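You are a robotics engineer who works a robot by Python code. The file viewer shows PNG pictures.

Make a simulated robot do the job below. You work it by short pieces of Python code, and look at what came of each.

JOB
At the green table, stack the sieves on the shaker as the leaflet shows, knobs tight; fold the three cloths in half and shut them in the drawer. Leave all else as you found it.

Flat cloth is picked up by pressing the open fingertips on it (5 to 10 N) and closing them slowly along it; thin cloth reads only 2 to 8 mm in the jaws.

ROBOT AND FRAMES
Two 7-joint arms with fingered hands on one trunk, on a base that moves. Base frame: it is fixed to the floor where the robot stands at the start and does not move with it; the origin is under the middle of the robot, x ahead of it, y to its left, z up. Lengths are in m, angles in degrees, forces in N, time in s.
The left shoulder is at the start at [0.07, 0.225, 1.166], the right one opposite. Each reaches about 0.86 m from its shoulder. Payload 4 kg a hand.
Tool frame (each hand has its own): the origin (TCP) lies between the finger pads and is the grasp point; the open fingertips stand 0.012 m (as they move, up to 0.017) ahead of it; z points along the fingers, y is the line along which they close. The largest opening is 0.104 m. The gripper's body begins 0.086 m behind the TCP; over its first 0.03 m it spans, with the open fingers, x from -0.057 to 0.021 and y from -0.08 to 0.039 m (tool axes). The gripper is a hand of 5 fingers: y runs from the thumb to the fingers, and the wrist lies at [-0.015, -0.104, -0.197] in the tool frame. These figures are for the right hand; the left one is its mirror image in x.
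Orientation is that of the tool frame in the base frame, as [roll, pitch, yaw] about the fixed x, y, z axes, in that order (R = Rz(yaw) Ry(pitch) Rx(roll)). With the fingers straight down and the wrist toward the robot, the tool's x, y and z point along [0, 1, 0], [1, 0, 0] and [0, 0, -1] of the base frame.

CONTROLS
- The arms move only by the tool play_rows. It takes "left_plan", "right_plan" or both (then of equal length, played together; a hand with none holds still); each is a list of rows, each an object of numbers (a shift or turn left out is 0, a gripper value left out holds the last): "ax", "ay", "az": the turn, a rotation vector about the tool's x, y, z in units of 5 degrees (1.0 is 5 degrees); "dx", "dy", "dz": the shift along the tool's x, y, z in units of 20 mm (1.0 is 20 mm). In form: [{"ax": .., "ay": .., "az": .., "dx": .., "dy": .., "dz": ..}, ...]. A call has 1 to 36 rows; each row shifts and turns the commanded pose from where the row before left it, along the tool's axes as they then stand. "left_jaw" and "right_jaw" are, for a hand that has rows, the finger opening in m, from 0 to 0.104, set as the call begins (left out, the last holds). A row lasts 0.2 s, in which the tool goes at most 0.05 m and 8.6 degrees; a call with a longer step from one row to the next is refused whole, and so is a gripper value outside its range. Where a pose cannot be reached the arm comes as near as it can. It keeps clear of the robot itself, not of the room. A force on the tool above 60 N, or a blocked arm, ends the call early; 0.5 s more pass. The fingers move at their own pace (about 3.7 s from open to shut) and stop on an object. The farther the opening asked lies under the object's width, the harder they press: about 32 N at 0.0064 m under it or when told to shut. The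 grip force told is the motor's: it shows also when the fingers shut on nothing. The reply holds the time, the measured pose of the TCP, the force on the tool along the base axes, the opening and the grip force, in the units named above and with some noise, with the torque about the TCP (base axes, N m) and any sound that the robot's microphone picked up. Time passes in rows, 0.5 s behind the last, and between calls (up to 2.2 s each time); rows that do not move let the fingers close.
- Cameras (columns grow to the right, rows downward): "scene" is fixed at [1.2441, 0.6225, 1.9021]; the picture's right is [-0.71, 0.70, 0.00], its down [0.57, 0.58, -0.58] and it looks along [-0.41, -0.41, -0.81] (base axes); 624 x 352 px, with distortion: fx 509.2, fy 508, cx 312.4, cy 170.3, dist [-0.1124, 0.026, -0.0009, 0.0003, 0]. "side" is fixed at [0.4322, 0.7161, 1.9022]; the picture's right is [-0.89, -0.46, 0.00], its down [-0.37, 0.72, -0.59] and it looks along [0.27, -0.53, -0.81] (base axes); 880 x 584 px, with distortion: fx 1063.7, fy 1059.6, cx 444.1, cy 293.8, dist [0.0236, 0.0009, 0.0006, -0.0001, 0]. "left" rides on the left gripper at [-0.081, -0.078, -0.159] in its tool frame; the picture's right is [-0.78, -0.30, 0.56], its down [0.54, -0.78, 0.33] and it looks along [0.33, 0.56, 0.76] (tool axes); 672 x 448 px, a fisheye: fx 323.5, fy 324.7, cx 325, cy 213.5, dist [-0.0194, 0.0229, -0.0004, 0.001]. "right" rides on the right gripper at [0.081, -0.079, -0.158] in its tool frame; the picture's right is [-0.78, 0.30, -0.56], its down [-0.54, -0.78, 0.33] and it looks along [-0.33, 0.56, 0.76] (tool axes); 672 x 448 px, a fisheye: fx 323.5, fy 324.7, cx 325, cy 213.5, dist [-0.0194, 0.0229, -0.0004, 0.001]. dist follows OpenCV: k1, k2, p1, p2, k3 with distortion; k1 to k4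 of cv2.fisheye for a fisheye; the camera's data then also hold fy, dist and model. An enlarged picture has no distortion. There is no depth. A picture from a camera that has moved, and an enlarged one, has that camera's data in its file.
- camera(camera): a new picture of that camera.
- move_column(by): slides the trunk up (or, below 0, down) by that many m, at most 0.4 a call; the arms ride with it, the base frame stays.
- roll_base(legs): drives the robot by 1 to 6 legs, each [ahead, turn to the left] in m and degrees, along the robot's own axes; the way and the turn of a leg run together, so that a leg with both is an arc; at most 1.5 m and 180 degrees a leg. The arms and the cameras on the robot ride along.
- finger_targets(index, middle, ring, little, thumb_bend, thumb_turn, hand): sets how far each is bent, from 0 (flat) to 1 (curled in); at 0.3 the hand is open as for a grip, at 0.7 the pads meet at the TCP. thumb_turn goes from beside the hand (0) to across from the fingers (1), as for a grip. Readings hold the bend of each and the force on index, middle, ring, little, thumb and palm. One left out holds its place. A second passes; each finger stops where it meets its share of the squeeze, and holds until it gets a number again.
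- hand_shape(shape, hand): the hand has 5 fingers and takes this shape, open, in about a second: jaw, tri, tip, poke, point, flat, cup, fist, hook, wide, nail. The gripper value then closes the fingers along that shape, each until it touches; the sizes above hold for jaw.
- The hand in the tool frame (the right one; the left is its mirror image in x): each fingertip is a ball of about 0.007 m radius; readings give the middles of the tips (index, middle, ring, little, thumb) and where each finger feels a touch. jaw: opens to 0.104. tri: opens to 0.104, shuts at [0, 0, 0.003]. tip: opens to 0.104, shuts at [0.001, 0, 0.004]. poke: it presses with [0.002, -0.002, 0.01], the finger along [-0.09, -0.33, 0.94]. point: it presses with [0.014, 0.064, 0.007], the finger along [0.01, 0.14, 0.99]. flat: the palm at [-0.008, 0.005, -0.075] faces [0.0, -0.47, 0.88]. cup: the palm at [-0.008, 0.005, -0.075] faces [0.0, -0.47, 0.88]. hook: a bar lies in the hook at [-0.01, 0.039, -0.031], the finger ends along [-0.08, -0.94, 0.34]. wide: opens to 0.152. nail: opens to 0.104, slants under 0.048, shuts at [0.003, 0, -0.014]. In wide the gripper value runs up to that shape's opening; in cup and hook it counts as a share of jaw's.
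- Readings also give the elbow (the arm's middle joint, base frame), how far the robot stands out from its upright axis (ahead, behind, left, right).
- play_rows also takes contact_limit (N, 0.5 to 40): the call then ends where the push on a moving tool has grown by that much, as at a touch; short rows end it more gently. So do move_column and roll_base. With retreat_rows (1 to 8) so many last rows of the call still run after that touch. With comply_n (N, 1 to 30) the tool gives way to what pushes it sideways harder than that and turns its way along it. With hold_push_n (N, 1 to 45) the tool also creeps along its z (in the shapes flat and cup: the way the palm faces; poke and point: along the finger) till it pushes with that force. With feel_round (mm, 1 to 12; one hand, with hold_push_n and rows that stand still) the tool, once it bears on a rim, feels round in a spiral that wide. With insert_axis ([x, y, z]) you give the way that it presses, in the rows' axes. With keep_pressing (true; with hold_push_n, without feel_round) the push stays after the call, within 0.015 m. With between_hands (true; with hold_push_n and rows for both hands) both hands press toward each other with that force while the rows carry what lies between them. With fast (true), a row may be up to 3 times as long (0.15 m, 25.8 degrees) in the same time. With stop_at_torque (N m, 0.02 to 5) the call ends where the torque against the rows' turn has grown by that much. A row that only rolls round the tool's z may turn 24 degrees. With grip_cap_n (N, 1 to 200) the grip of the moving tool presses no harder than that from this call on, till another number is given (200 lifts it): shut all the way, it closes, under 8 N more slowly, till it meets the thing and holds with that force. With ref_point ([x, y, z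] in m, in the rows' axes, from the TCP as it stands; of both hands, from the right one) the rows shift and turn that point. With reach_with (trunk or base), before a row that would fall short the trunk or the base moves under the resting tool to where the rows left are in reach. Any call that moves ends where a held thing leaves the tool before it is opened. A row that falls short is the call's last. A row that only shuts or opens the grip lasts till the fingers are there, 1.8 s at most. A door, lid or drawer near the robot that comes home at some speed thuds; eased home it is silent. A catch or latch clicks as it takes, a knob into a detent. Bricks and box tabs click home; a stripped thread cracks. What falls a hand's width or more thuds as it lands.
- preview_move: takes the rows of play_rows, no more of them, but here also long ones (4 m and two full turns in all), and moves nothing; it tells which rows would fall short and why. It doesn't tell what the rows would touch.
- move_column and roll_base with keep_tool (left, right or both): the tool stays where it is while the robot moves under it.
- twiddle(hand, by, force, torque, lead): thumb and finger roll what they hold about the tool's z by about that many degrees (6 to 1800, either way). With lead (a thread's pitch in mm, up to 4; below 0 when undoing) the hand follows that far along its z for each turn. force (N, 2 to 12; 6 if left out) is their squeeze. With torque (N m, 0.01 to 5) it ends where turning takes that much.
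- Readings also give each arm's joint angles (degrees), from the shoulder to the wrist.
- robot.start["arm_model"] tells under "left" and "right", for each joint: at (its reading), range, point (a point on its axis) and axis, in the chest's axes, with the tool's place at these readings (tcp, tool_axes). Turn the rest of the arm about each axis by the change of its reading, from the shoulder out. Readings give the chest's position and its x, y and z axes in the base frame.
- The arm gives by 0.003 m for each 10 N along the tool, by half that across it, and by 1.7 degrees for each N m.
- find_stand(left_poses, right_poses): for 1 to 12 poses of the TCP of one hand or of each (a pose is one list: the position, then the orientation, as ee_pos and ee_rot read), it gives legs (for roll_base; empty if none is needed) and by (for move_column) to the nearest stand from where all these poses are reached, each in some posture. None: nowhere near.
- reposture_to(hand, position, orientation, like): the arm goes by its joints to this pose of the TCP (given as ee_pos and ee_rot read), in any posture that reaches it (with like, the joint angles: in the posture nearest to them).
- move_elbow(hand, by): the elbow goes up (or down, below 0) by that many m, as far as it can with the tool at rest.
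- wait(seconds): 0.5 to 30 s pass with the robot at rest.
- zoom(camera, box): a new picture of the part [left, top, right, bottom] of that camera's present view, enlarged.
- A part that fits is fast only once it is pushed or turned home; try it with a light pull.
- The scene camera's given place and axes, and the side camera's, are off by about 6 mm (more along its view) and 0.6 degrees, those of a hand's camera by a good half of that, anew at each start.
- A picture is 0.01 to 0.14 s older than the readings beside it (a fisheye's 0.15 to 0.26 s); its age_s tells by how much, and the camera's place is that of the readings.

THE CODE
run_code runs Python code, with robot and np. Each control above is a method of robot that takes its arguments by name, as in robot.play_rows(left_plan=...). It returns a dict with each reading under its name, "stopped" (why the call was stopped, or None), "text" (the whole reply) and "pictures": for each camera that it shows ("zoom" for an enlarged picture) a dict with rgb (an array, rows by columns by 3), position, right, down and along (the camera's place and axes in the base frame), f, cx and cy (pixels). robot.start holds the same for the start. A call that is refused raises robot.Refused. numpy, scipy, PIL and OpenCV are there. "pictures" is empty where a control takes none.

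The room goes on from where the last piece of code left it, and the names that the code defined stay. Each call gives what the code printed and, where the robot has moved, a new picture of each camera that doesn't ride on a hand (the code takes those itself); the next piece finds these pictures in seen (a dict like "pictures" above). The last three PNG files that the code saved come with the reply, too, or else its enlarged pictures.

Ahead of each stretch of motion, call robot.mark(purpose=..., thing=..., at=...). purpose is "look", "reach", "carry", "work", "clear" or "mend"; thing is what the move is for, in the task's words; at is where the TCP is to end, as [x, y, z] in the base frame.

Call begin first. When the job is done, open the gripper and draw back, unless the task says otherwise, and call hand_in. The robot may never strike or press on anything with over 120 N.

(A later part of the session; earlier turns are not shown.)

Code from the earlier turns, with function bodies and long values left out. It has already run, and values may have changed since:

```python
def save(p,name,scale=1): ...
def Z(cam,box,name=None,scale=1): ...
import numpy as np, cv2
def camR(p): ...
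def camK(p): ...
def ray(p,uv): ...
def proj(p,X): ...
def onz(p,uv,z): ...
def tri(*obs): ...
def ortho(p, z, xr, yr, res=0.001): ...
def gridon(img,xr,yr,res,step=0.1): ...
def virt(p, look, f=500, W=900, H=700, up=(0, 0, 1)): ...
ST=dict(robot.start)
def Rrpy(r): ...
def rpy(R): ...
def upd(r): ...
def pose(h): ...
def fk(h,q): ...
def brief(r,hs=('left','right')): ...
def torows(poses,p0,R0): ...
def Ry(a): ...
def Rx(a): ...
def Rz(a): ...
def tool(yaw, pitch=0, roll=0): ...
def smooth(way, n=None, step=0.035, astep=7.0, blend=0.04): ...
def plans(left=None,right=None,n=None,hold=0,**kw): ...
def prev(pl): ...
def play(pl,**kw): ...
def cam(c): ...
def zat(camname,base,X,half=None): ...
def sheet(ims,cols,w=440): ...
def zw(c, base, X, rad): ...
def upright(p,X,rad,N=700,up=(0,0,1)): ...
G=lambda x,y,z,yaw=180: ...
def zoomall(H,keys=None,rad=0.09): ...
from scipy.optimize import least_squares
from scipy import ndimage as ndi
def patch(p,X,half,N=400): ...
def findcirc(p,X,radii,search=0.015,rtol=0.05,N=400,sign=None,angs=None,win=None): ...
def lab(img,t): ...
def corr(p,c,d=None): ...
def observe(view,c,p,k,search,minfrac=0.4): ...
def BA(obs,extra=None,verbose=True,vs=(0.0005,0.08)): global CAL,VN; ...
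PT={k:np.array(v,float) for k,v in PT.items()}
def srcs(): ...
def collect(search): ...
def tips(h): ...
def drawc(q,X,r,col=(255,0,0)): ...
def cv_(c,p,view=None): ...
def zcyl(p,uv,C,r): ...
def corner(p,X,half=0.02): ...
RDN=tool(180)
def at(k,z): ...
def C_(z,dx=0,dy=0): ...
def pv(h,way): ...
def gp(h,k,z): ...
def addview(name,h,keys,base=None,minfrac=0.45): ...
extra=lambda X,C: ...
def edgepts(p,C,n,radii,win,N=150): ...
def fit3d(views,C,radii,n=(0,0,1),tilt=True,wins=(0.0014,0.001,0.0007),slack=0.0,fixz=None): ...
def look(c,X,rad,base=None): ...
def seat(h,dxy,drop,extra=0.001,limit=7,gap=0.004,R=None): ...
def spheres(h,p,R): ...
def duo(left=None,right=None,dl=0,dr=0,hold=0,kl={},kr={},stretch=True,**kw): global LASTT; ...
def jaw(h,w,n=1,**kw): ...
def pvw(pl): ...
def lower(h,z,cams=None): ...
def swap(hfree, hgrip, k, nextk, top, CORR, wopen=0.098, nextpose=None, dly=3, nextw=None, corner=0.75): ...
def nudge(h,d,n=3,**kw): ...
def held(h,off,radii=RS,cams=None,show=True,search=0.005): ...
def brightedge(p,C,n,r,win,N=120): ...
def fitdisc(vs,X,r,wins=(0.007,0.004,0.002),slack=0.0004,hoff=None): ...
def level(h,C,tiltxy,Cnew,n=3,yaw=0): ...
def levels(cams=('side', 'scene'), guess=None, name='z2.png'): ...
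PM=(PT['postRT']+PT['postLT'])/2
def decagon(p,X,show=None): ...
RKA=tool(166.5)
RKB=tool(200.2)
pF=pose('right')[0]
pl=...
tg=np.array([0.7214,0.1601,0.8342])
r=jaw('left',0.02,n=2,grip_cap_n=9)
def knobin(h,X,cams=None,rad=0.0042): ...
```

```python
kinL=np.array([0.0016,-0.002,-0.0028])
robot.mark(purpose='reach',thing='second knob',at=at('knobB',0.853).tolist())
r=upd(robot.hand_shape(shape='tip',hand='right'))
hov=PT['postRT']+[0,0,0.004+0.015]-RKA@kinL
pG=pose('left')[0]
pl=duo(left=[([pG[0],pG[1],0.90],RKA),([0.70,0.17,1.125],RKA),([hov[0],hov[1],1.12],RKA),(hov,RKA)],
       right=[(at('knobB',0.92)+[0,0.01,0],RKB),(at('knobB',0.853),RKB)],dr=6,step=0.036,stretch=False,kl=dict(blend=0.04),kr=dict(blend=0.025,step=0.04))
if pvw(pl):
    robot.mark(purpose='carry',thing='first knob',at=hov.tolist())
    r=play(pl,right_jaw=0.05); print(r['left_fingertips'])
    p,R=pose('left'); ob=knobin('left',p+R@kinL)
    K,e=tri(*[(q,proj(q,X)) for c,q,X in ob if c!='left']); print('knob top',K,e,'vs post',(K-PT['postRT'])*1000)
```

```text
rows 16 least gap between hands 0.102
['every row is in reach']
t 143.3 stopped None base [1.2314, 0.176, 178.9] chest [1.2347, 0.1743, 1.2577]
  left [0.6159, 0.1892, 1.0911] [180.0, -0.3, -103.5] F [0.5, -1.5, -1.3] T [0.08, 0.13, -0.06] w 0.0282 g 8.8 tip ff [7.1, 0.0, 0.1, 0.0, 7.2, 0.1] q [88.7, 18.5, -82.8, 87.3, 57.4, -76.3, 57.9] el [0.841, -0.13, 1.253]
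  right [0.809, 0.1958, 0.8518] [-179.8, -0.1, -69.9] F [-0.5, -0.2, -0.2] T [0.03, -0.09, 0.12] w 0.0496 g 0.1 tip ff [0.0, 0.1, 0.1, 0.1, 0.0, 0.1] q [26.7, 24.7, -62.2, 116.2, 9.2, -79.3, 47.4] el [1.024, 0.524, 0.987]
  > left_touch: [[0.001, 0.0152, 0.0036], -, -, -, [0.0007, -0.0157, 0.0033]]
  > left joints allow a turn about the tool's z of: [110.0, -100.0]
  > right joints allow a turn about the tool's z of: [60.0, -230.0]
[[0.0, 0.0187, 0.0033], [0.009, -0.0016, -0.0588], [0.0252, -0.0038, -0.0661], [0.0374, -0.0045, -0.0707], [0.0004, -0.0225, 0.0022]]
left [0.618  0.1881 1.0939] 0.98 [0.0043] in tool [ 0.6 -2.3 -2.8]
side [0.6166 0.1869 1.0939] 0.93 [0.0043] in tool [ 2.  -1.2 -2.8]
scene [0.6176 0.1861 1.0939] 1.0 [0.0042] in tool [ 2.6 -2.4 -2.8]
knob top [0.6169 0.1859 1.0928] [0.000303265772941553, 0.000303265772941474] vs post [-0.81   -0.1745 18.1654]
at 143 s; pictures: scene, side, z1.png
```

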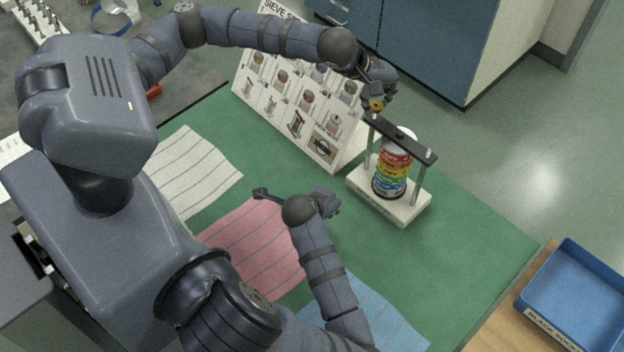

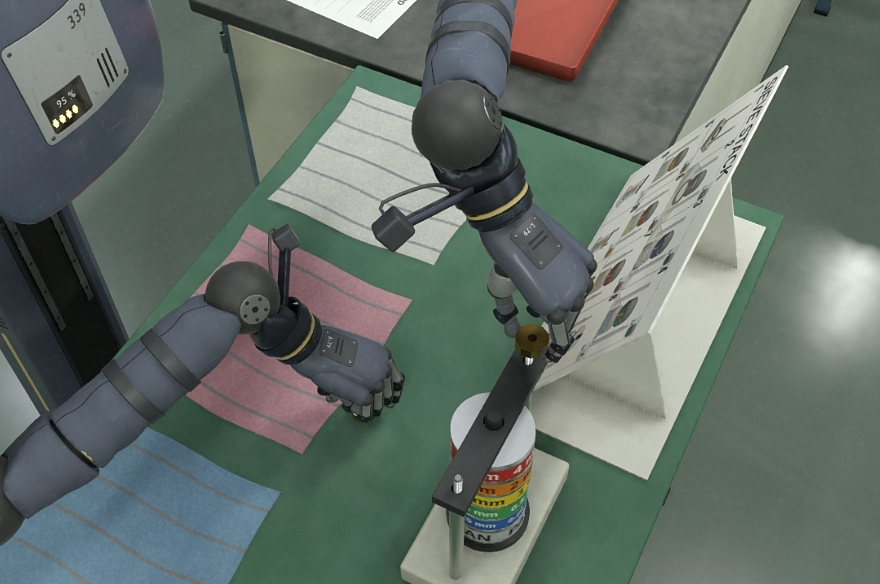

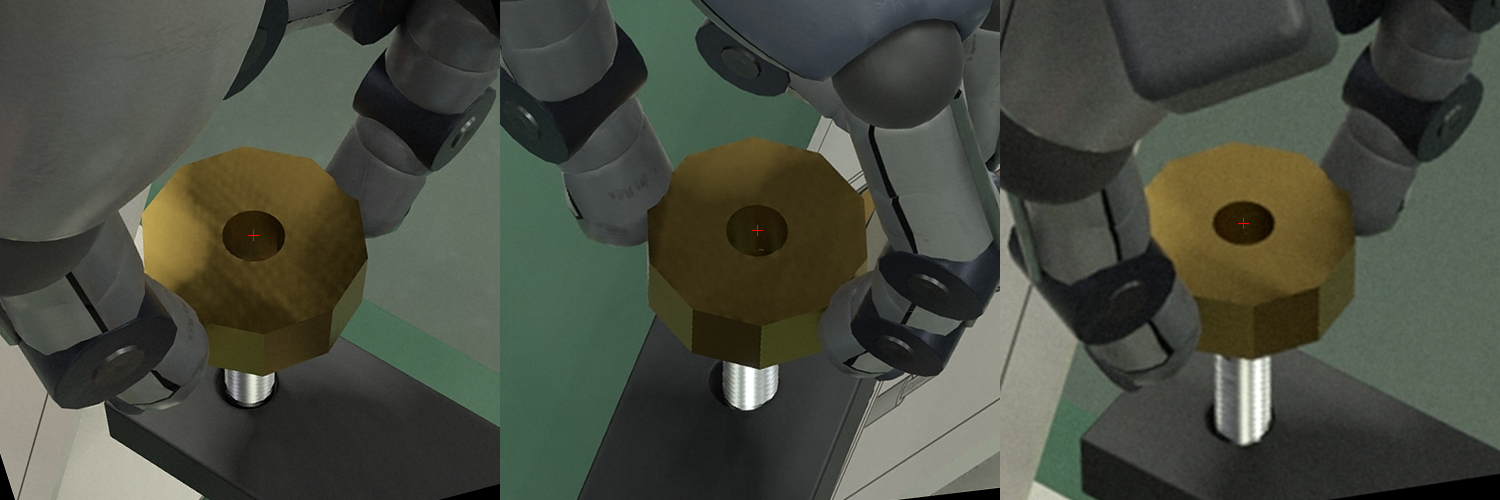

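```python
def fitknob(vs,X,ph,ap=0.0151,slack=0.0005,name='z1.png',off0=None):
    v=np.r_[X,0,0,np.radians(ph),np.zeros(2*len(vs)) if off0 is None else np.ravel(off0)]
    def frame(v):
        n=np.r_[v[3:5],1.]; n/=np.linalg.norm(n); a=np.cross([0,1,0],n); a/=np.linalg.norm(a); return n,a,np.cross(n,a)
    for win in (0.0013,0.0009,0.0006):
        n,a,b=frame(v); E=[]
        for i,p in enumerate(vs):
            g=np.stack([ndi.gaussian_filter(np.sqrt(p['rgb'][...,c].astype(float)+8),1.2) for c in range(3)],-1); c=v[:3]+np.r_[v[6+2*i:8+2*i],0]; e=[]; o=np.linspace(-win,win,31)
            S=[(k,v[5]+k*np.pi/5,ap,t) for k in range(10) for t in np.linspace(-0.0035,0.0035,7)]+[(-1,t,0.00425,0) for t in np.linspace(0,2*np.pi,30,endpoint=False)]
            for k,an,r,t in S:
                u=np.cos(an)*a+np.sin(an)*b; w=np.cross(n,u); uv=proj(p,c+t*w+np.outer(r+o,u))
                I=np.stack([ndi.map_coordinates(g[...,ch],[uv[:,1],uv[:,0]],order=1) for ch in range(3)],-1); G=np.linalg.norm(np.gradient(ndi.gaussian_filter1d(I,1.5,axis=0,mode='nearest'),axis=0),axis=1); j=G.argmax()
                if 1<j<29: e.append((*uv[j],k))
            E.append(np.array(e))
        D=[ray(p,e[:,:2]) for p,e in zip(vs,E)]
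        def res(v):
            n,a,b=frame(v); out=[]
            for i,(p,e,d) in enumerate(zip(vs,E,D)):
                c=v[:3]+np.r_[v[6+2*i:8+2*i],0]; P=p['position']+d*(((c-p['position'])@n)/(d@n))[:,None]-c; an=v[5]+e[:,2]*np.pi/5
                out.append(np.where(e[:,2]<0,np.linalg.norm(P,axis=1)-0.00425,P@a*np.cos(an)+P@b*np.sin(an)-ap))
            return out
        f=lambda v:np.r_[0.5*(lambda e:np.sign(e)*np.sqrt(np.log1p(e*e)))(np.concatenate(res(v))/0.0001),v[6:]/slack]
        v=least_squares(f,v,x_scale=0.001).x
    vis=[]
    for p,e,rr in zip(vs,E,res(v)):
        q=upright(p,v[:3]-[0,0,0.005],0.033,500)
        for u,x in zip(proj(q,p['position']+ray(p,e[:,:2])),rr):
            if abs(x)<0.0002: cv2.circle(q['rgb'],(int(round(u[0])),int(round(u[1]))),1,(255,0,0),-1)
        vis.append(q['rgb'])
    save(sheet(vis,len(vis),500),name)
    print('knob top',v[:3],'tilt',np.degrees(v[3:5]).round(1),'phase',round(np.degrees(v[5])%36,1),'views',(v[:2]+v[6:].reshape(-1,2)).round(4).tolist(),'frac',[round(float((np.abs(r)<0.0002).sum())/100,2) for r in res(v)])
    return v
def knobfit(ob,z,ph,name='z1.png'):
    vs=[q for c,q,X in ob]; P=np.array([onz(q,proj(q,X),z)[:2] for c,q,X in ob])
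    return fitknob(vs,np.r_[P.mean(0),z],ph,off0=P-P.mean(0),name=name)
v=knobfit(ob,1.0930,22.5)
```

```text
knob top [0.6172 0.1868 1.0934] tilt [-1.1  0.6] phase 21.3 views [[0.6177, 0.1879], [0.6167, 0.1866], [0.6172, 0.1859]] frac [0.88, 0.92, 0.79]
at 143 s; pictures: z1.png
```

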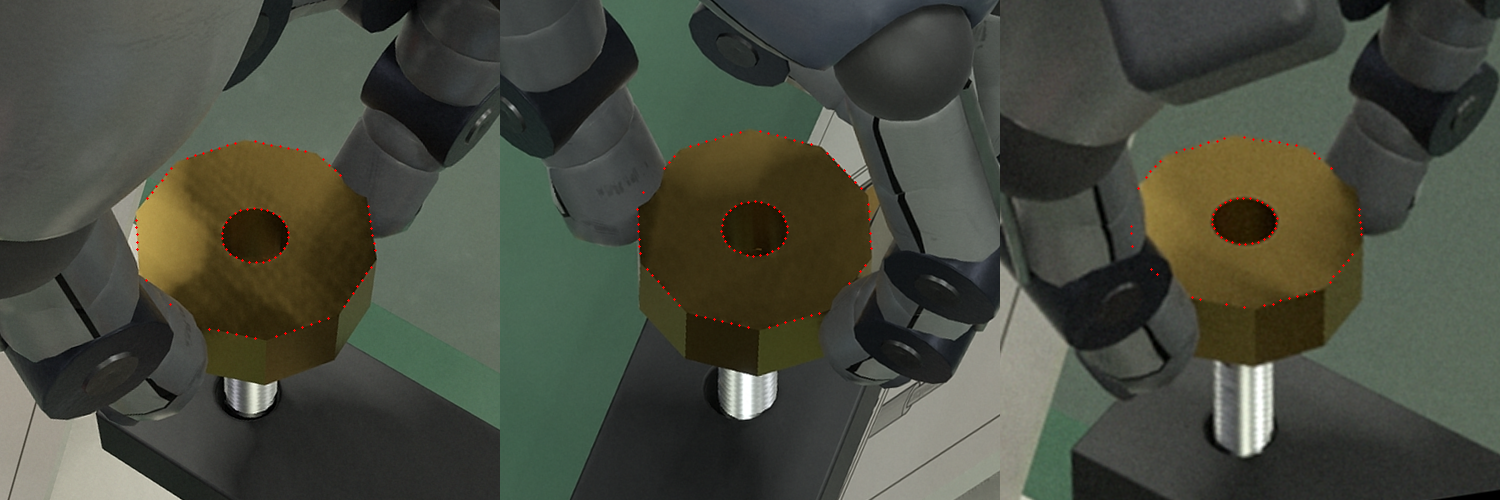

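```python
THING='first knob'
p,R=pose('left'); f0=np.array(ST['left_contact_force'])
way=[(p+[0.0005,0.0002,-z],R) for z in (0.001,0.0025,0.0037,0.0047,0.0057,0.0067)]
robot.mark(purpose='carry',thing=THING,at=way[-1][0].tolist())
r=play({'left_plan':torows(way,p,R)},contact_limit=5); print('down',p[2]-r['left_ee_pos'][2],np.array(r['left_contact_force'])-f0)
p,R=pose('left'); ob=knobin('left',p+R@kinL); v=knobfit(ob,(p+R@kinL)[2]-0.0007,21.3)
```

```text
t 144.7 stopped None base [1.2314, 0.176, 178.9] chest [1.2347, 0.1744, 1.2577]
  left [0.6159, 0.1895, 1.084] [-179.9, -0.3, -103.5] F [0.2, -1.1, 0.8] T [0.01, -0.06, -0.04] w 0.0282 g 8.8 tip ff [7.3, 0.1, 0.0, 0.0, 7.1, 0.0] q [88.0, 18.5, -83.1, 87.3, 56.7, -75.9, 58.2] el [0.841, -0.13, 1.249]
  > left_touch: [[0.001, 0.0153, 0.0034], -, -, -, [0.0009, -0.0162, 0.003]]
  > left joints allow a turn about the tool's z of: [110.0, -100.0]
down 0.007099999999999884 [-0.3  0.4  2.1]
left [0.618  0.1884 1.0868] 0.99 [0.0043] in tool [ 0.6 -2.3 -2.8]
side [0.6165 0.1873 1.0868] 0.89 [0.0043] in tool [ 2.  -1.1 -2.8]
scene [0.6176 0.1864 1.0868] 0.99 [0.0042] in tool [ 2.6 -2.3 -2.8]
knob top [0.6172 0.1872 1.0865] tilt [-1.2  0.7] phase 21.3 views [[0.6178, 0.1882], [0.6166, 0.1871], [0.6173, 0.1863]] frac [0.87, 0.91, 0.8]
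at 145 s; pictures: scene, side, z1.png
```

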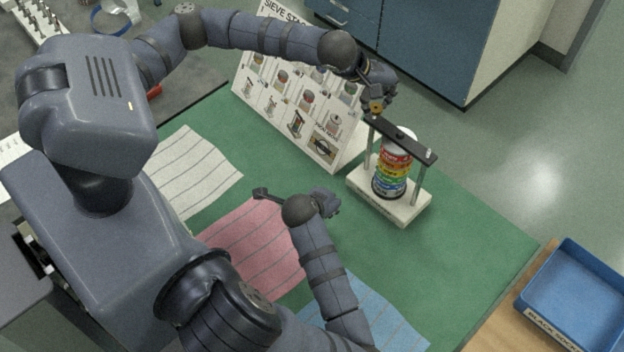

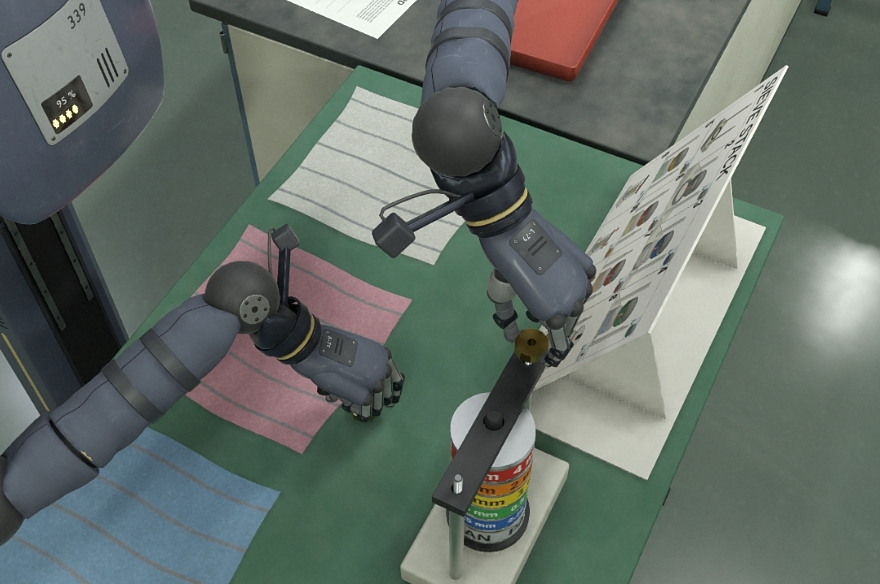

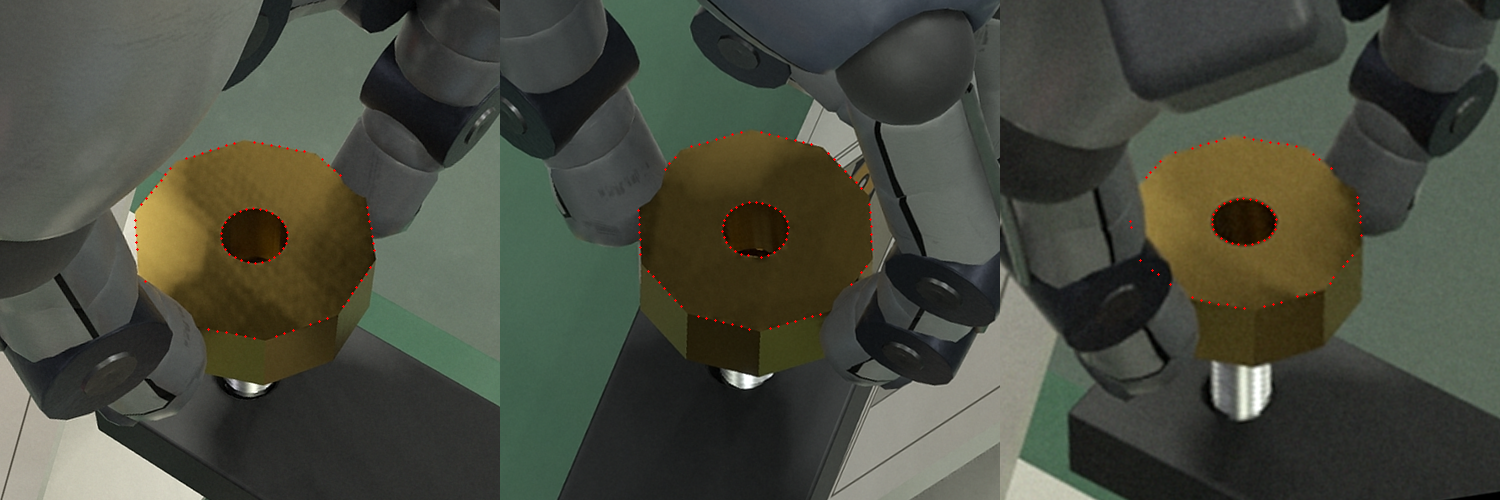

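```python
p,R=pose('left'); f0=np.array(ST['left_contact_force'])
way=[(p+[0.0004,-0.0003,-z],R) for z in (0.0008,0.0016,0.0024,0.0032)]
robot.mark(purpose='work',thing=THING,at=way[-1][0].tolist())
r=play({'left_plan':torows(way,p,R)},contact_limit=5); print('down',p[2]-r['left_ee_pos'][2],np.array(r['left_contact_force'])-f0)
p,R=pose('left'); ob=knobin('left',p+R@kinL); v=knobfit(ob,(p+R@kinL)[2]-0.0004,21.3)
```

```text
t 145.9 stopped None base [1.2314, 0.176, 178.9] chest [1.2347, 0.1744, 1.2577]
  left [0.6166, 0.1894, 1.081] [-179.9, -0.3, -103.5] F [-0.1, -1.3, 0.0] T [0.02, -0.11, -0.02] w 0.0282 g 9.1 tip ff [7.3, 0.1, 0.1, 0.1, 7.3, 0.0] q [87.7, 18.6, -83.2, 87.5, 56.4, -75.7, 58.4] el [0.841, -0.131, 1.247]
  > left_touch: [[0.0006, 0.0155, 0.0039], -, -, -, [0.001, -0.0165, 0.0028]]
  > left joints allow a turn about the tool's z of: [110.0, -100.0]
down 0.0030000000000001137 [-0.3 -0.2 -0.8]
left [0.6188 0.1884 1.0838] 0.98 [0.0043] in tool [ 0.5 -2.4 -2.8]
side [0.6171 0.187  1.0838] 0.88 [0.0043] in tool [ 2.2 -1.1 -2.8]
scene [0.6183 0.1863 1.0838] 0.99 [0.0042] in tool [ 2.7 -2.4 -2.8]
knob top [0.6179 0.187  1.0833] tilt [-1.   0.7] phase 21.4 views [[0.6185, 0.1882], [0.6173, 0.1867], [0.6179, 0.186]] frac [0.87, 0.91, 0.79]
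at 146 s; pictures: scene, side, z1.png
```

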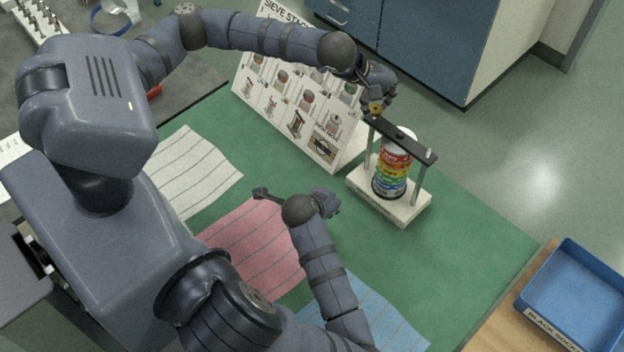

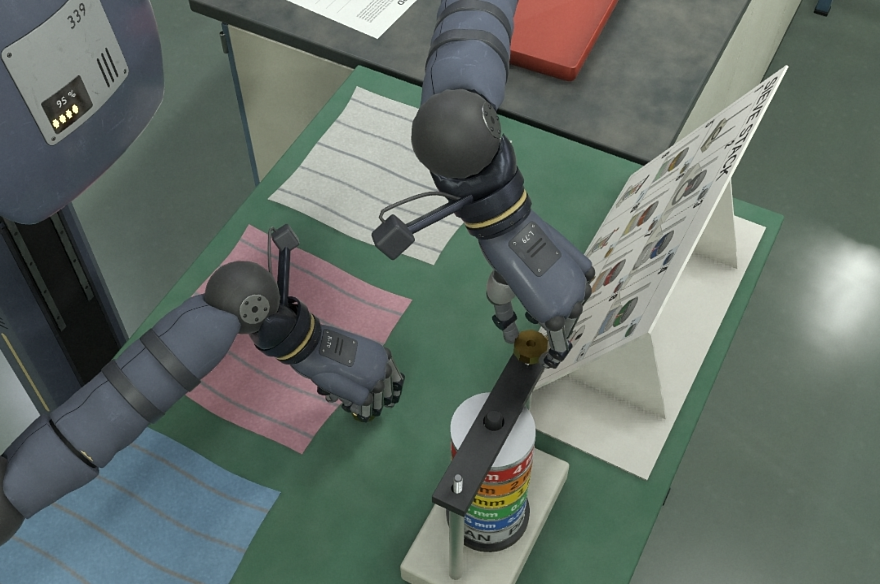

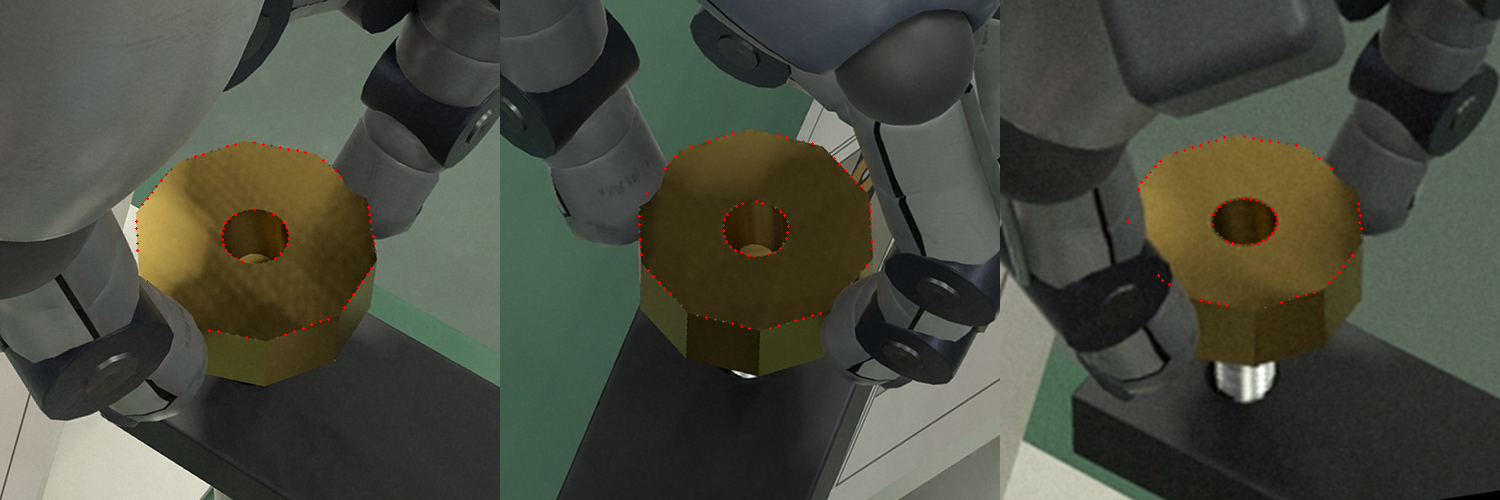

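```python
p,R=pose('left'); f0=np.array(ST['left_contact_force'])
way=[(p+[0,-0.0002,-z],R) for z in np.arange(1,11)*0.0012]
robot.mark(purpose='work',thing=THING,at=way[-1][0].tolist())
r=play({'left_plan':torows(way,p,R)},contact_limit=5); print('down',p[2]-r['left_ee_pos'][2],np.array(r['left_contact_force'])-f0,r['left_fingertips'])
p,R=pose('left'); ob=knobin('left',p+R@kinL)
K,e=tri(*[(q,proj(q,X)) for c,q,X in ob if c!='left']); print(K); v=knobfit(ob,K[2]+0.0003,21.3)
```

```text
t 148.3 stopped None base [1.2314, 0.176, 178.9] chest [1.2353, 0.1743, 1.2578]
  left [0.6162, 0.1892, 1.0707] [180.0, -0.3, -103.5] F [0.9, -0.8, 3.0] T [-0.12, 0.13, 0.0] w 0.0271 g 9.3 tip ff [7.2, 0.0, 0.0, 0.0, 7.4, 0.0] q [86.6, 18.6, -83.6, 87.5, 55.3, -74.9, 58.7] el [0.841, -0.131, 1.241]
  > left_touch: [[0.0012, 0.0151, 0.0034], -, -, -, [0.0016, -0.0165, 0.0031]]
  > left joints allow a turn about the tool's z of: [110.0, -100.0]
down 0.010299999999999976 [1.  0.5 3. ] [[0.0, 0.0187, 0.0033], [0.009, -0.0016, -0.0588], [0.0252, -0.0038, -0.0661], [0.0374, -0.0045, -0.0707], [-0.001, -0.0222, 0.003]]
left [0.6187 0.1884 1.0735] 0.68 [0.0042] in tool [ 0.2 -2.6 -2.8]
side [0.6174 0.1869 1.0735] 0.87 [0.004] in tool [ 1.9 -1.7 -2.8]
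scene [0.6178 0.1861 1.0735] 0.57 [0.0043] in tool [ 2.7 -2.2 -2.8]
[0.6176 0.1862 1.073 ]
knob top [0.618  0.1871 1.0733] tilt [-0.1  0.6] phase 23.0 views [[0.6187, 0.1884], [0.6175, 0.1868], [0.6177, 0.1863]] frac [0.68, 0.7, 0.65]
at 148 s; pictures: scene, side, z1.png
```

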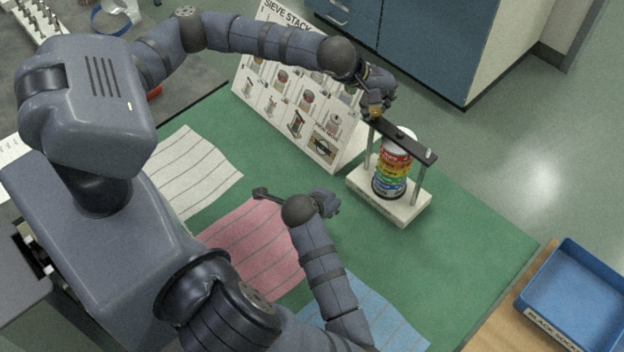

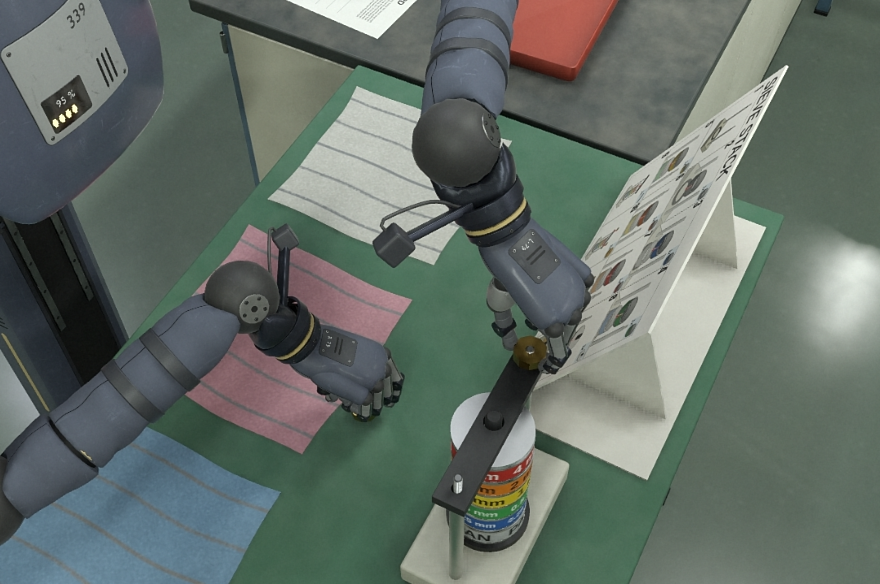

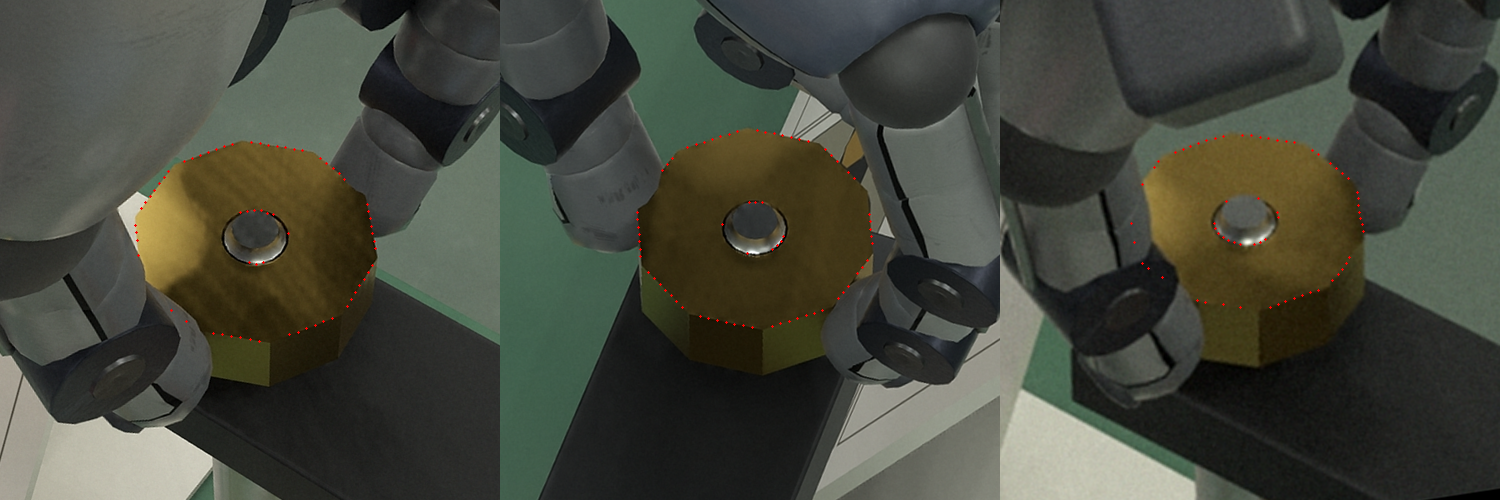

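```python
robot.mark(purpose='work',thing='first knob',at=(pose('left')[0]-[0,0,0.0035]).tolist())
r=upd(robot.twiddle(hand='left',by=1440,lead=1.25,force=8)); brief(r,['left']); print(r['left_fingertips'])
def knobz(h,post,z):
    X=np.r_[PT[post][:2],z]; vs=[look(c,X,0.04) for c in (h,'side','scene')]
    ph,_=decagon(vs[0],X+[0.0005,0.001 if h=='left' else 0,0]); 
    return fitknob(vs,X+[0.0003,0.0007 if h=='left' else 0,0],ph,off0=[[0.0007,0.0013],[-0.0004,-0.0003],[-0.0003,-0.0008]] if h=='left' else None)
v=knobz('left','postRT',pose('left')[0][2]+0.0025)
```

```text
t 207.6 stopped None base [1.2314, 0.176, 178.9] chest [1.2348, 0.1744, 1.2577]
  left [0.6165, 0.189, 1.0656] [-179.9, -0.3, -103.5] F [-1.2, -2.6, 0.2] T [0.21, -0.06, -0.19] w 0.0313 g 0.0 tip ff [0.0, 0.0, 0.0, 0.1, 0.1, 0.0] q [86.1, 18.7, -83.8, 87.6, 54.8, -74.7, 58.9] el [0.842, -0.131, 1.238]
  > fingers rolled: 1123.0
  > strokes: 30
[[-0.0091, 0.0212, 0.0039], [0.0084, -0.0032, -0.051], [0.0245, -0.006, -0.0591], [0.0363, -0.0073, -0.0648], [0.0087, -0.0237, 0.0025]]
knob top [0.618  0.1871 1.0698] tilt [0.1 0.5] phase 12.5 views [[0.6186, 0.1882], [0.6176, 0.1868], [0.6179, 0.1862]] frac [0.73, 0.72, 0.58]
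at 208 s; pictures: scene, side, z1.png
```

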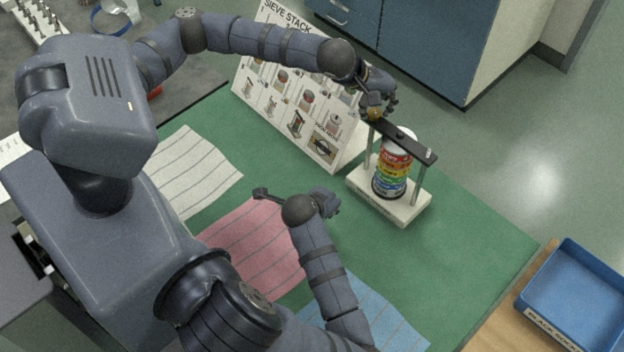

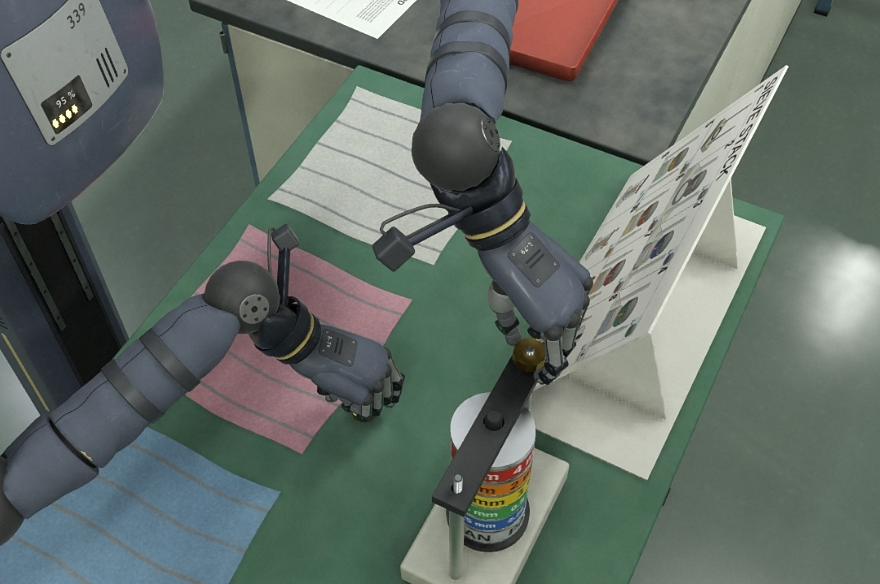

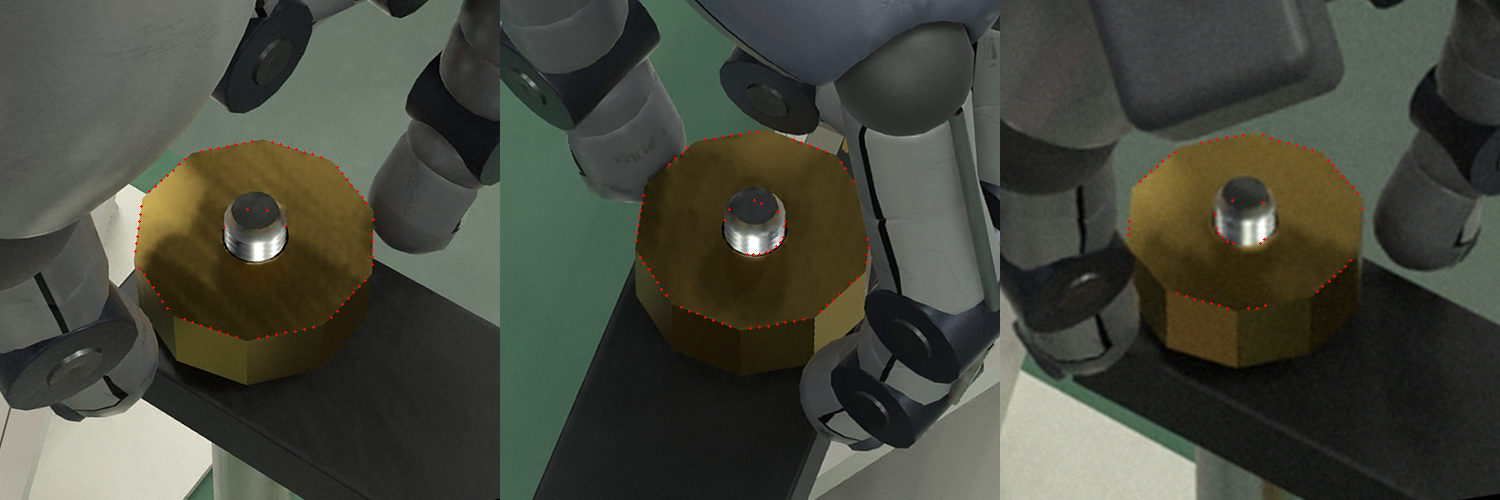

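```python
print([l for l in r['text'].split('\n') if not l.startswith(('left_','right_'))])
robot.mark(purpose='work',thing='first knob',at=ST['left_ee_pos'])
r=upd(robot.twiddle(hand='left',by=360,lead=1.25,force=12)); brief(r,['left']); print(r['left_fingertips'])
v=knobz('left','postRT',1.0693)
```

```text
['t: 207.6', 'trunk travel left (down, up): [-0.751, 0.189]', 'robot x, y, heading: [1.2314, 0.176, 178.9]', 'stands out: [0.66, 0.27, 0.38, 0.42]', 'chest position: [1.2348, 0.1744, 1.2577]', 'chest axes: [[-0.9999, 0.0157, -0.0001], [-0.0157, -0.9999, 0.0], [-0.0001, 0.0, 1.0]]', 'fingers rolled: 1123.0', 'strokes: 30']
t 238.2 stopped it turns too hard, or the strokes slip, at about 0.37 N m base [1.2314, 0.176, 178.9] chest [1.2349, 0.1746, 1.2577]
  left [0.6167, 0.1892, 1.0649] [-179.9, -0.3, -103.5] F [0.3, -0.1, 1.5] T [-0.2, 0.06, 0.04] w 0.0362 g 0.0 tip ff [0.1, 0.0, 0.0, 0.1, 0.1, 0.0] q [86.0, 18.7, -83.8, 87.7, 54.8, -74.7, 58.9] el [0.842, -0.131, 1.238]
  > left_mean force: [0.59, -1.77, -0.26]
  > right_mean force: [-0.43, -0.99, 0.07]
  > fingers rolled: 348.0
  > strokes: 14
[[-0.0017, 0.0254, 0.0043], [0.0084, -0.0032, -0.051], [0.0251, -0.0067, -0.0582], [0.0357, -0.0074, -0.0643], [0.0028, -0.0256, 0.0026]]
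knob top [0.6182 0.1874 1.0701] tilt [-0.   0.5] phase 5.8 views [[0.6189, 0.1887], [0.6175, 0.1871], [0.6182, 0.1864]] frac [0.69, 0.75, 0.6]
at 238 s; pictures: scene, side, z1.png
```

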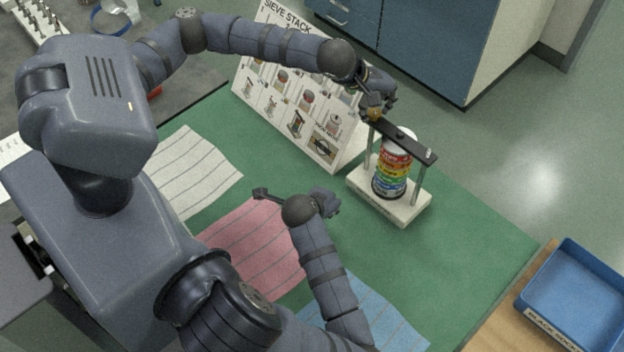

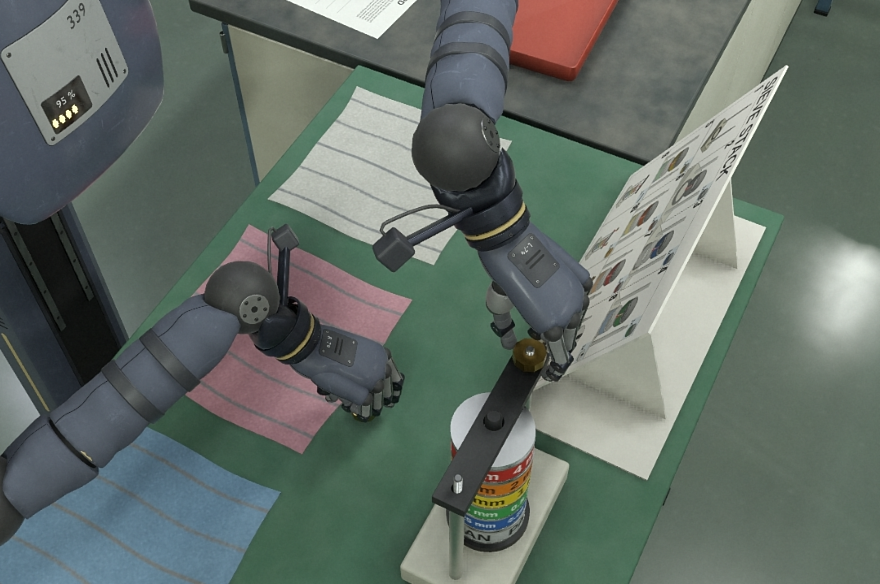

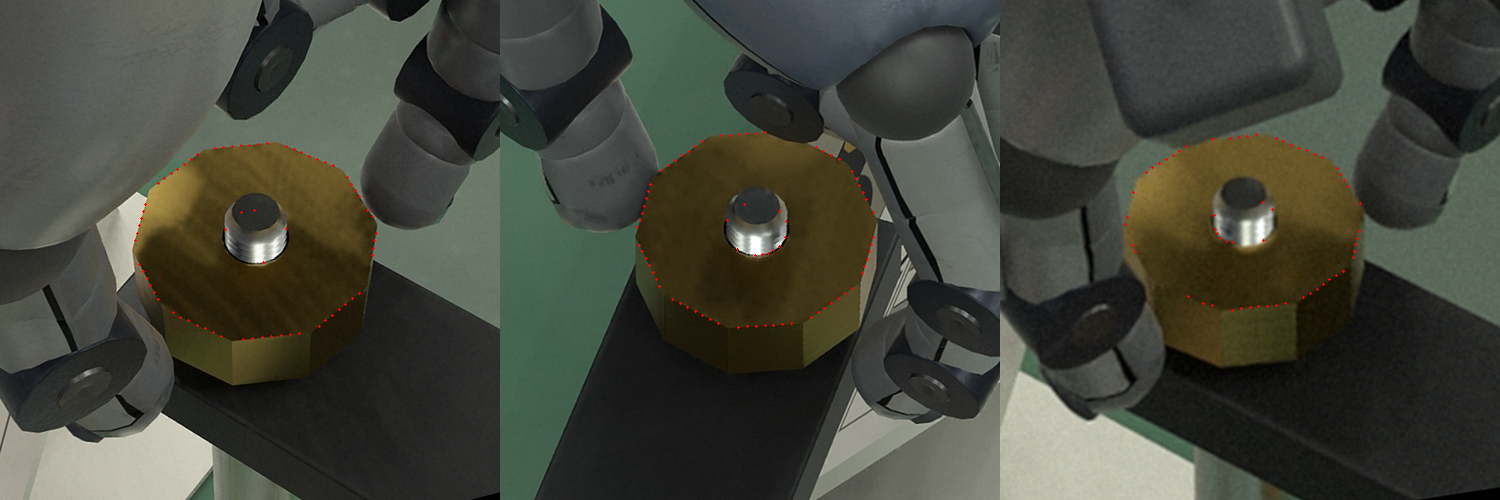

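```python
b=cam('right'); q=look('right',PT['knobB'],0.06,b)
o=findcirc(q,PT['knobB'],[0.0042],search=0.005,rtol=0.08,N=250); print(o['X'],o['frac'],o['r'],'TCP',pose('right')[0])
tg=np.r_[o['X'][:2],0.8342]+RKB@np.array([-0.0003,0.0008,0])
pF,RF=pose('left')
pl=duo(left=[([pF[0],pF[1],1.11],RF),([0.70,0.08,1.10],tool(175)),([0.77,-0.04,1.0],RDN)],right=[(tg,RKB)],step=0.036,kl=dict(blend=0.03))
if pvw(pl):
    robot.mark(purpose='reach',thing='second knob',at=tg.tolist())
    r=play(pl,left_jaw=0.05,right_jaw=0.044)
    r=jaw('right',0.02,n=2,grip_cap_n=9); print(r['right_fingertips'])
    ob=knobin('right',PT['knobB'],cams=('right','scene'))
```

```text
[0.8069 0.1963 0.8371] 1.0 [0.0042] TCP [0.8093 0.1961 0.8524]
rows 11 least gap between hands 0.139
['every row is in reach']
t 240.8 stopped None base [1.2314, 0.176, 178.9] chest [1.235, 0.1741, 1.255]
  left [0.7707, -0.0407, 1.0004] [-179.8, 0.1, -90.3] F [0.9, -0.2, 1.2] T [-0.13, 0.19, 0.11] w 0.048 g 0.0 tip ff [0.1, 0.0, 0.0, 0.0, 0.0, 0.1] q [75.8, 65.1, -86.7, 133.0, 43.8, -74.9, 74.4] el [1.004, -0.338, 1.218]
  right [0.8058, 0.1956, 0.8345] [-180.0, 0.3, -69.9] F [-0.3, -0.7, 0.2] T [0.1, -0.15, 0.18] w 0.0439 g 0.0 tip ff [0.0, 0.1, 0.1, 0.0, 0.0, 0.1] q [25.9, 24.5, -62.8, 113.9, 7.8, -76.8, 47.3] el [1.028, 0.523, 0.982]
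  > left joints allow a turn about the tool's z of: [230.0, -100.0]
  > right joints allow a turn about the tool's z of: [70.0, -230.0]
t 242.3 stopped None base [1.2314, 0.176, 178.9] chest [1.2349, 0.1742, 1.255]
  right [0.8059, 0.1955, 0.8349] [-180.0, 0.3, -69.9] F [0.0, -0.8, 0.5] T [0.12, -0.13, 0.15] w 0.0281 g 9.6 tip ff [7.1, 0.1, 0.1, 0.0, 7.5, 0.0] q [25.9, 24.5, -62.8, 113.9, 7.8, -76.9, 47.4] el [1.028, 0.523, 0.982]
  > left_mean force: [1.05, 0.17, 1.28]
  > right_mean force: [-0.06, -0.74, 0.16]
  > right_touch: [[0.0012, 0.0155, 0.0039], -, -, -, [0.0014, -0.0152, 0.0026]]
  > right joints allow a turn about the tool's z of: [70.0, -230.0]
[[-0.0001, 0.0211, 0.0036], [-0.0092, -0.0047, -0.0561], [-0.0249, -0.0074, -0.0626], [-0.0366, -0.0067, -0.0686], [0.0006, -0.021, 0.0028]]
right [0.8064 0.1954 0.8371] 1.0 [0.0043] in tool [ 0.3 -0.5 -2.2]
scene none
at 242 s; pictures: scene, side, z1.png
```

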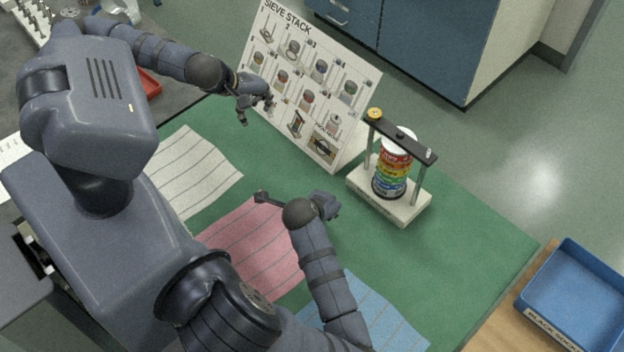

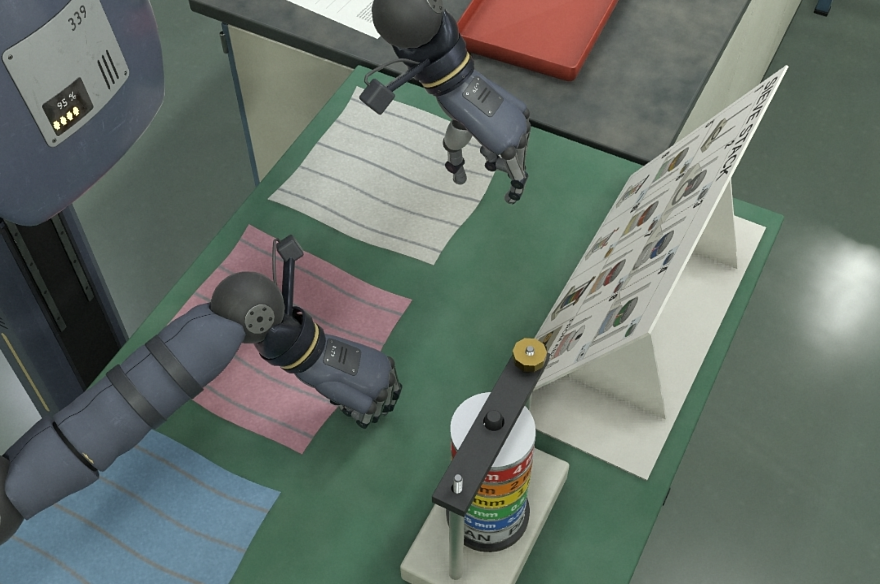

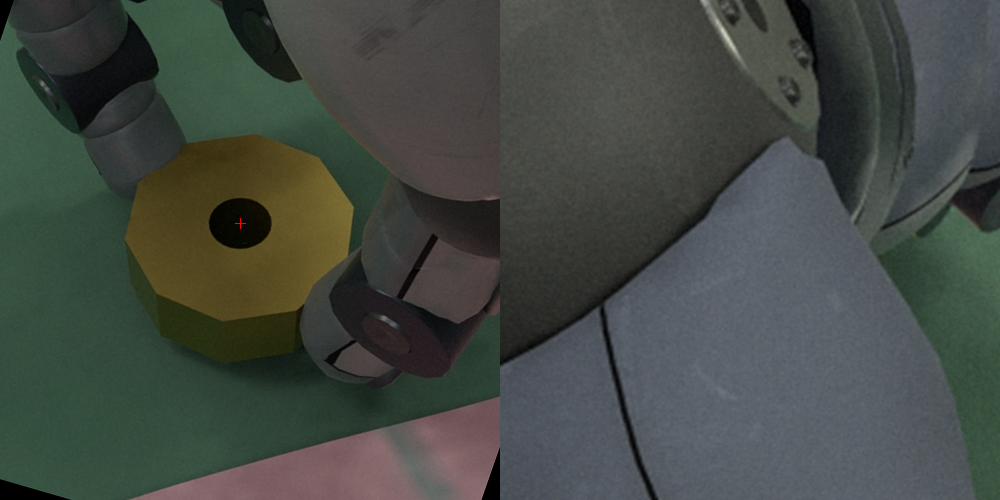

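```python
kinR=np.array([0.0003,-0.0005,-0.0022]); RK2=tool(176)
hov=PT['postLT']+[0,0.0004,0.004+0.015]-RK2@kinR
pG,RG=pose('right')
pl=duo(right=[([pG[0],pG[1],0.90],RG),([0.72,0.31,1.125],tool(182)),([hov[0],hov[1],1.12],RK2),(hov,RK2)],step=0.036,blend=0.04)
if pvw(pl):
    robot.mark(purpose='carry',thing='second knob',at=hov.tolist())
    r=play(pl); print(r['right_fingertips'])
    p,R=pose('right'); ob=knobin('right',p+R@kinR); print(PT['postLT'])
    v=knobfit(ob,(p+R@kinR)[2],(20.2-24.2)%36,name='z2.png')
```

```text
rows 14 least gap between hands 0.083
['every row is in reach']
t 245.6 stopped None base [1.2314, 0.176, 178.9] chest [1.235, 0.1743, 1.2559]
  right [0.6161, 0.3372, 1.09] [-179.8, 0.1, -93.7] F [-0.6, -1.1, -0.5] T [0.1, -0.17, 0.05] w 0.0286 g 8.9 tip ff [7.2, 0.0, 0.1, 0.0, 6.9, 0.1] q [67.8, 31.6, -53.0, 97.5, 41.8, -93.9, 50.1] el [0.899, 0.564, 1.157]
  > right_touch: [[0.001, 0.0175, 0.004], -, -, -, [0.0009, -0.0141, 0.0034]]
  > right joints allow a turn about the tool's z of: [130.0, -130.0]
[[-0.0001, 0.0211, 0.0036], [-0.0092, -0.0028, -0.0584], [-0.0251, -0.0037, -0.066], [-0.0367, -0.0061, -0.0696], [0.0006, -0.021, 0.0028]]
right [0.6164 0.3369 1.0922] 0.94 [0.0043] in tool [ 0.3 -0.4 -2.2]
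side none
scene none
[0.6171 0.3361 1.0748]
knob top [0.6166 0.3366 1.0927] tilt [-1.3 -0.2] phase 31.2 views [[0.6166, 0.3366]] frac [0.88]
at 246 s; pictures: scene, side, z1.png, z2.png
```

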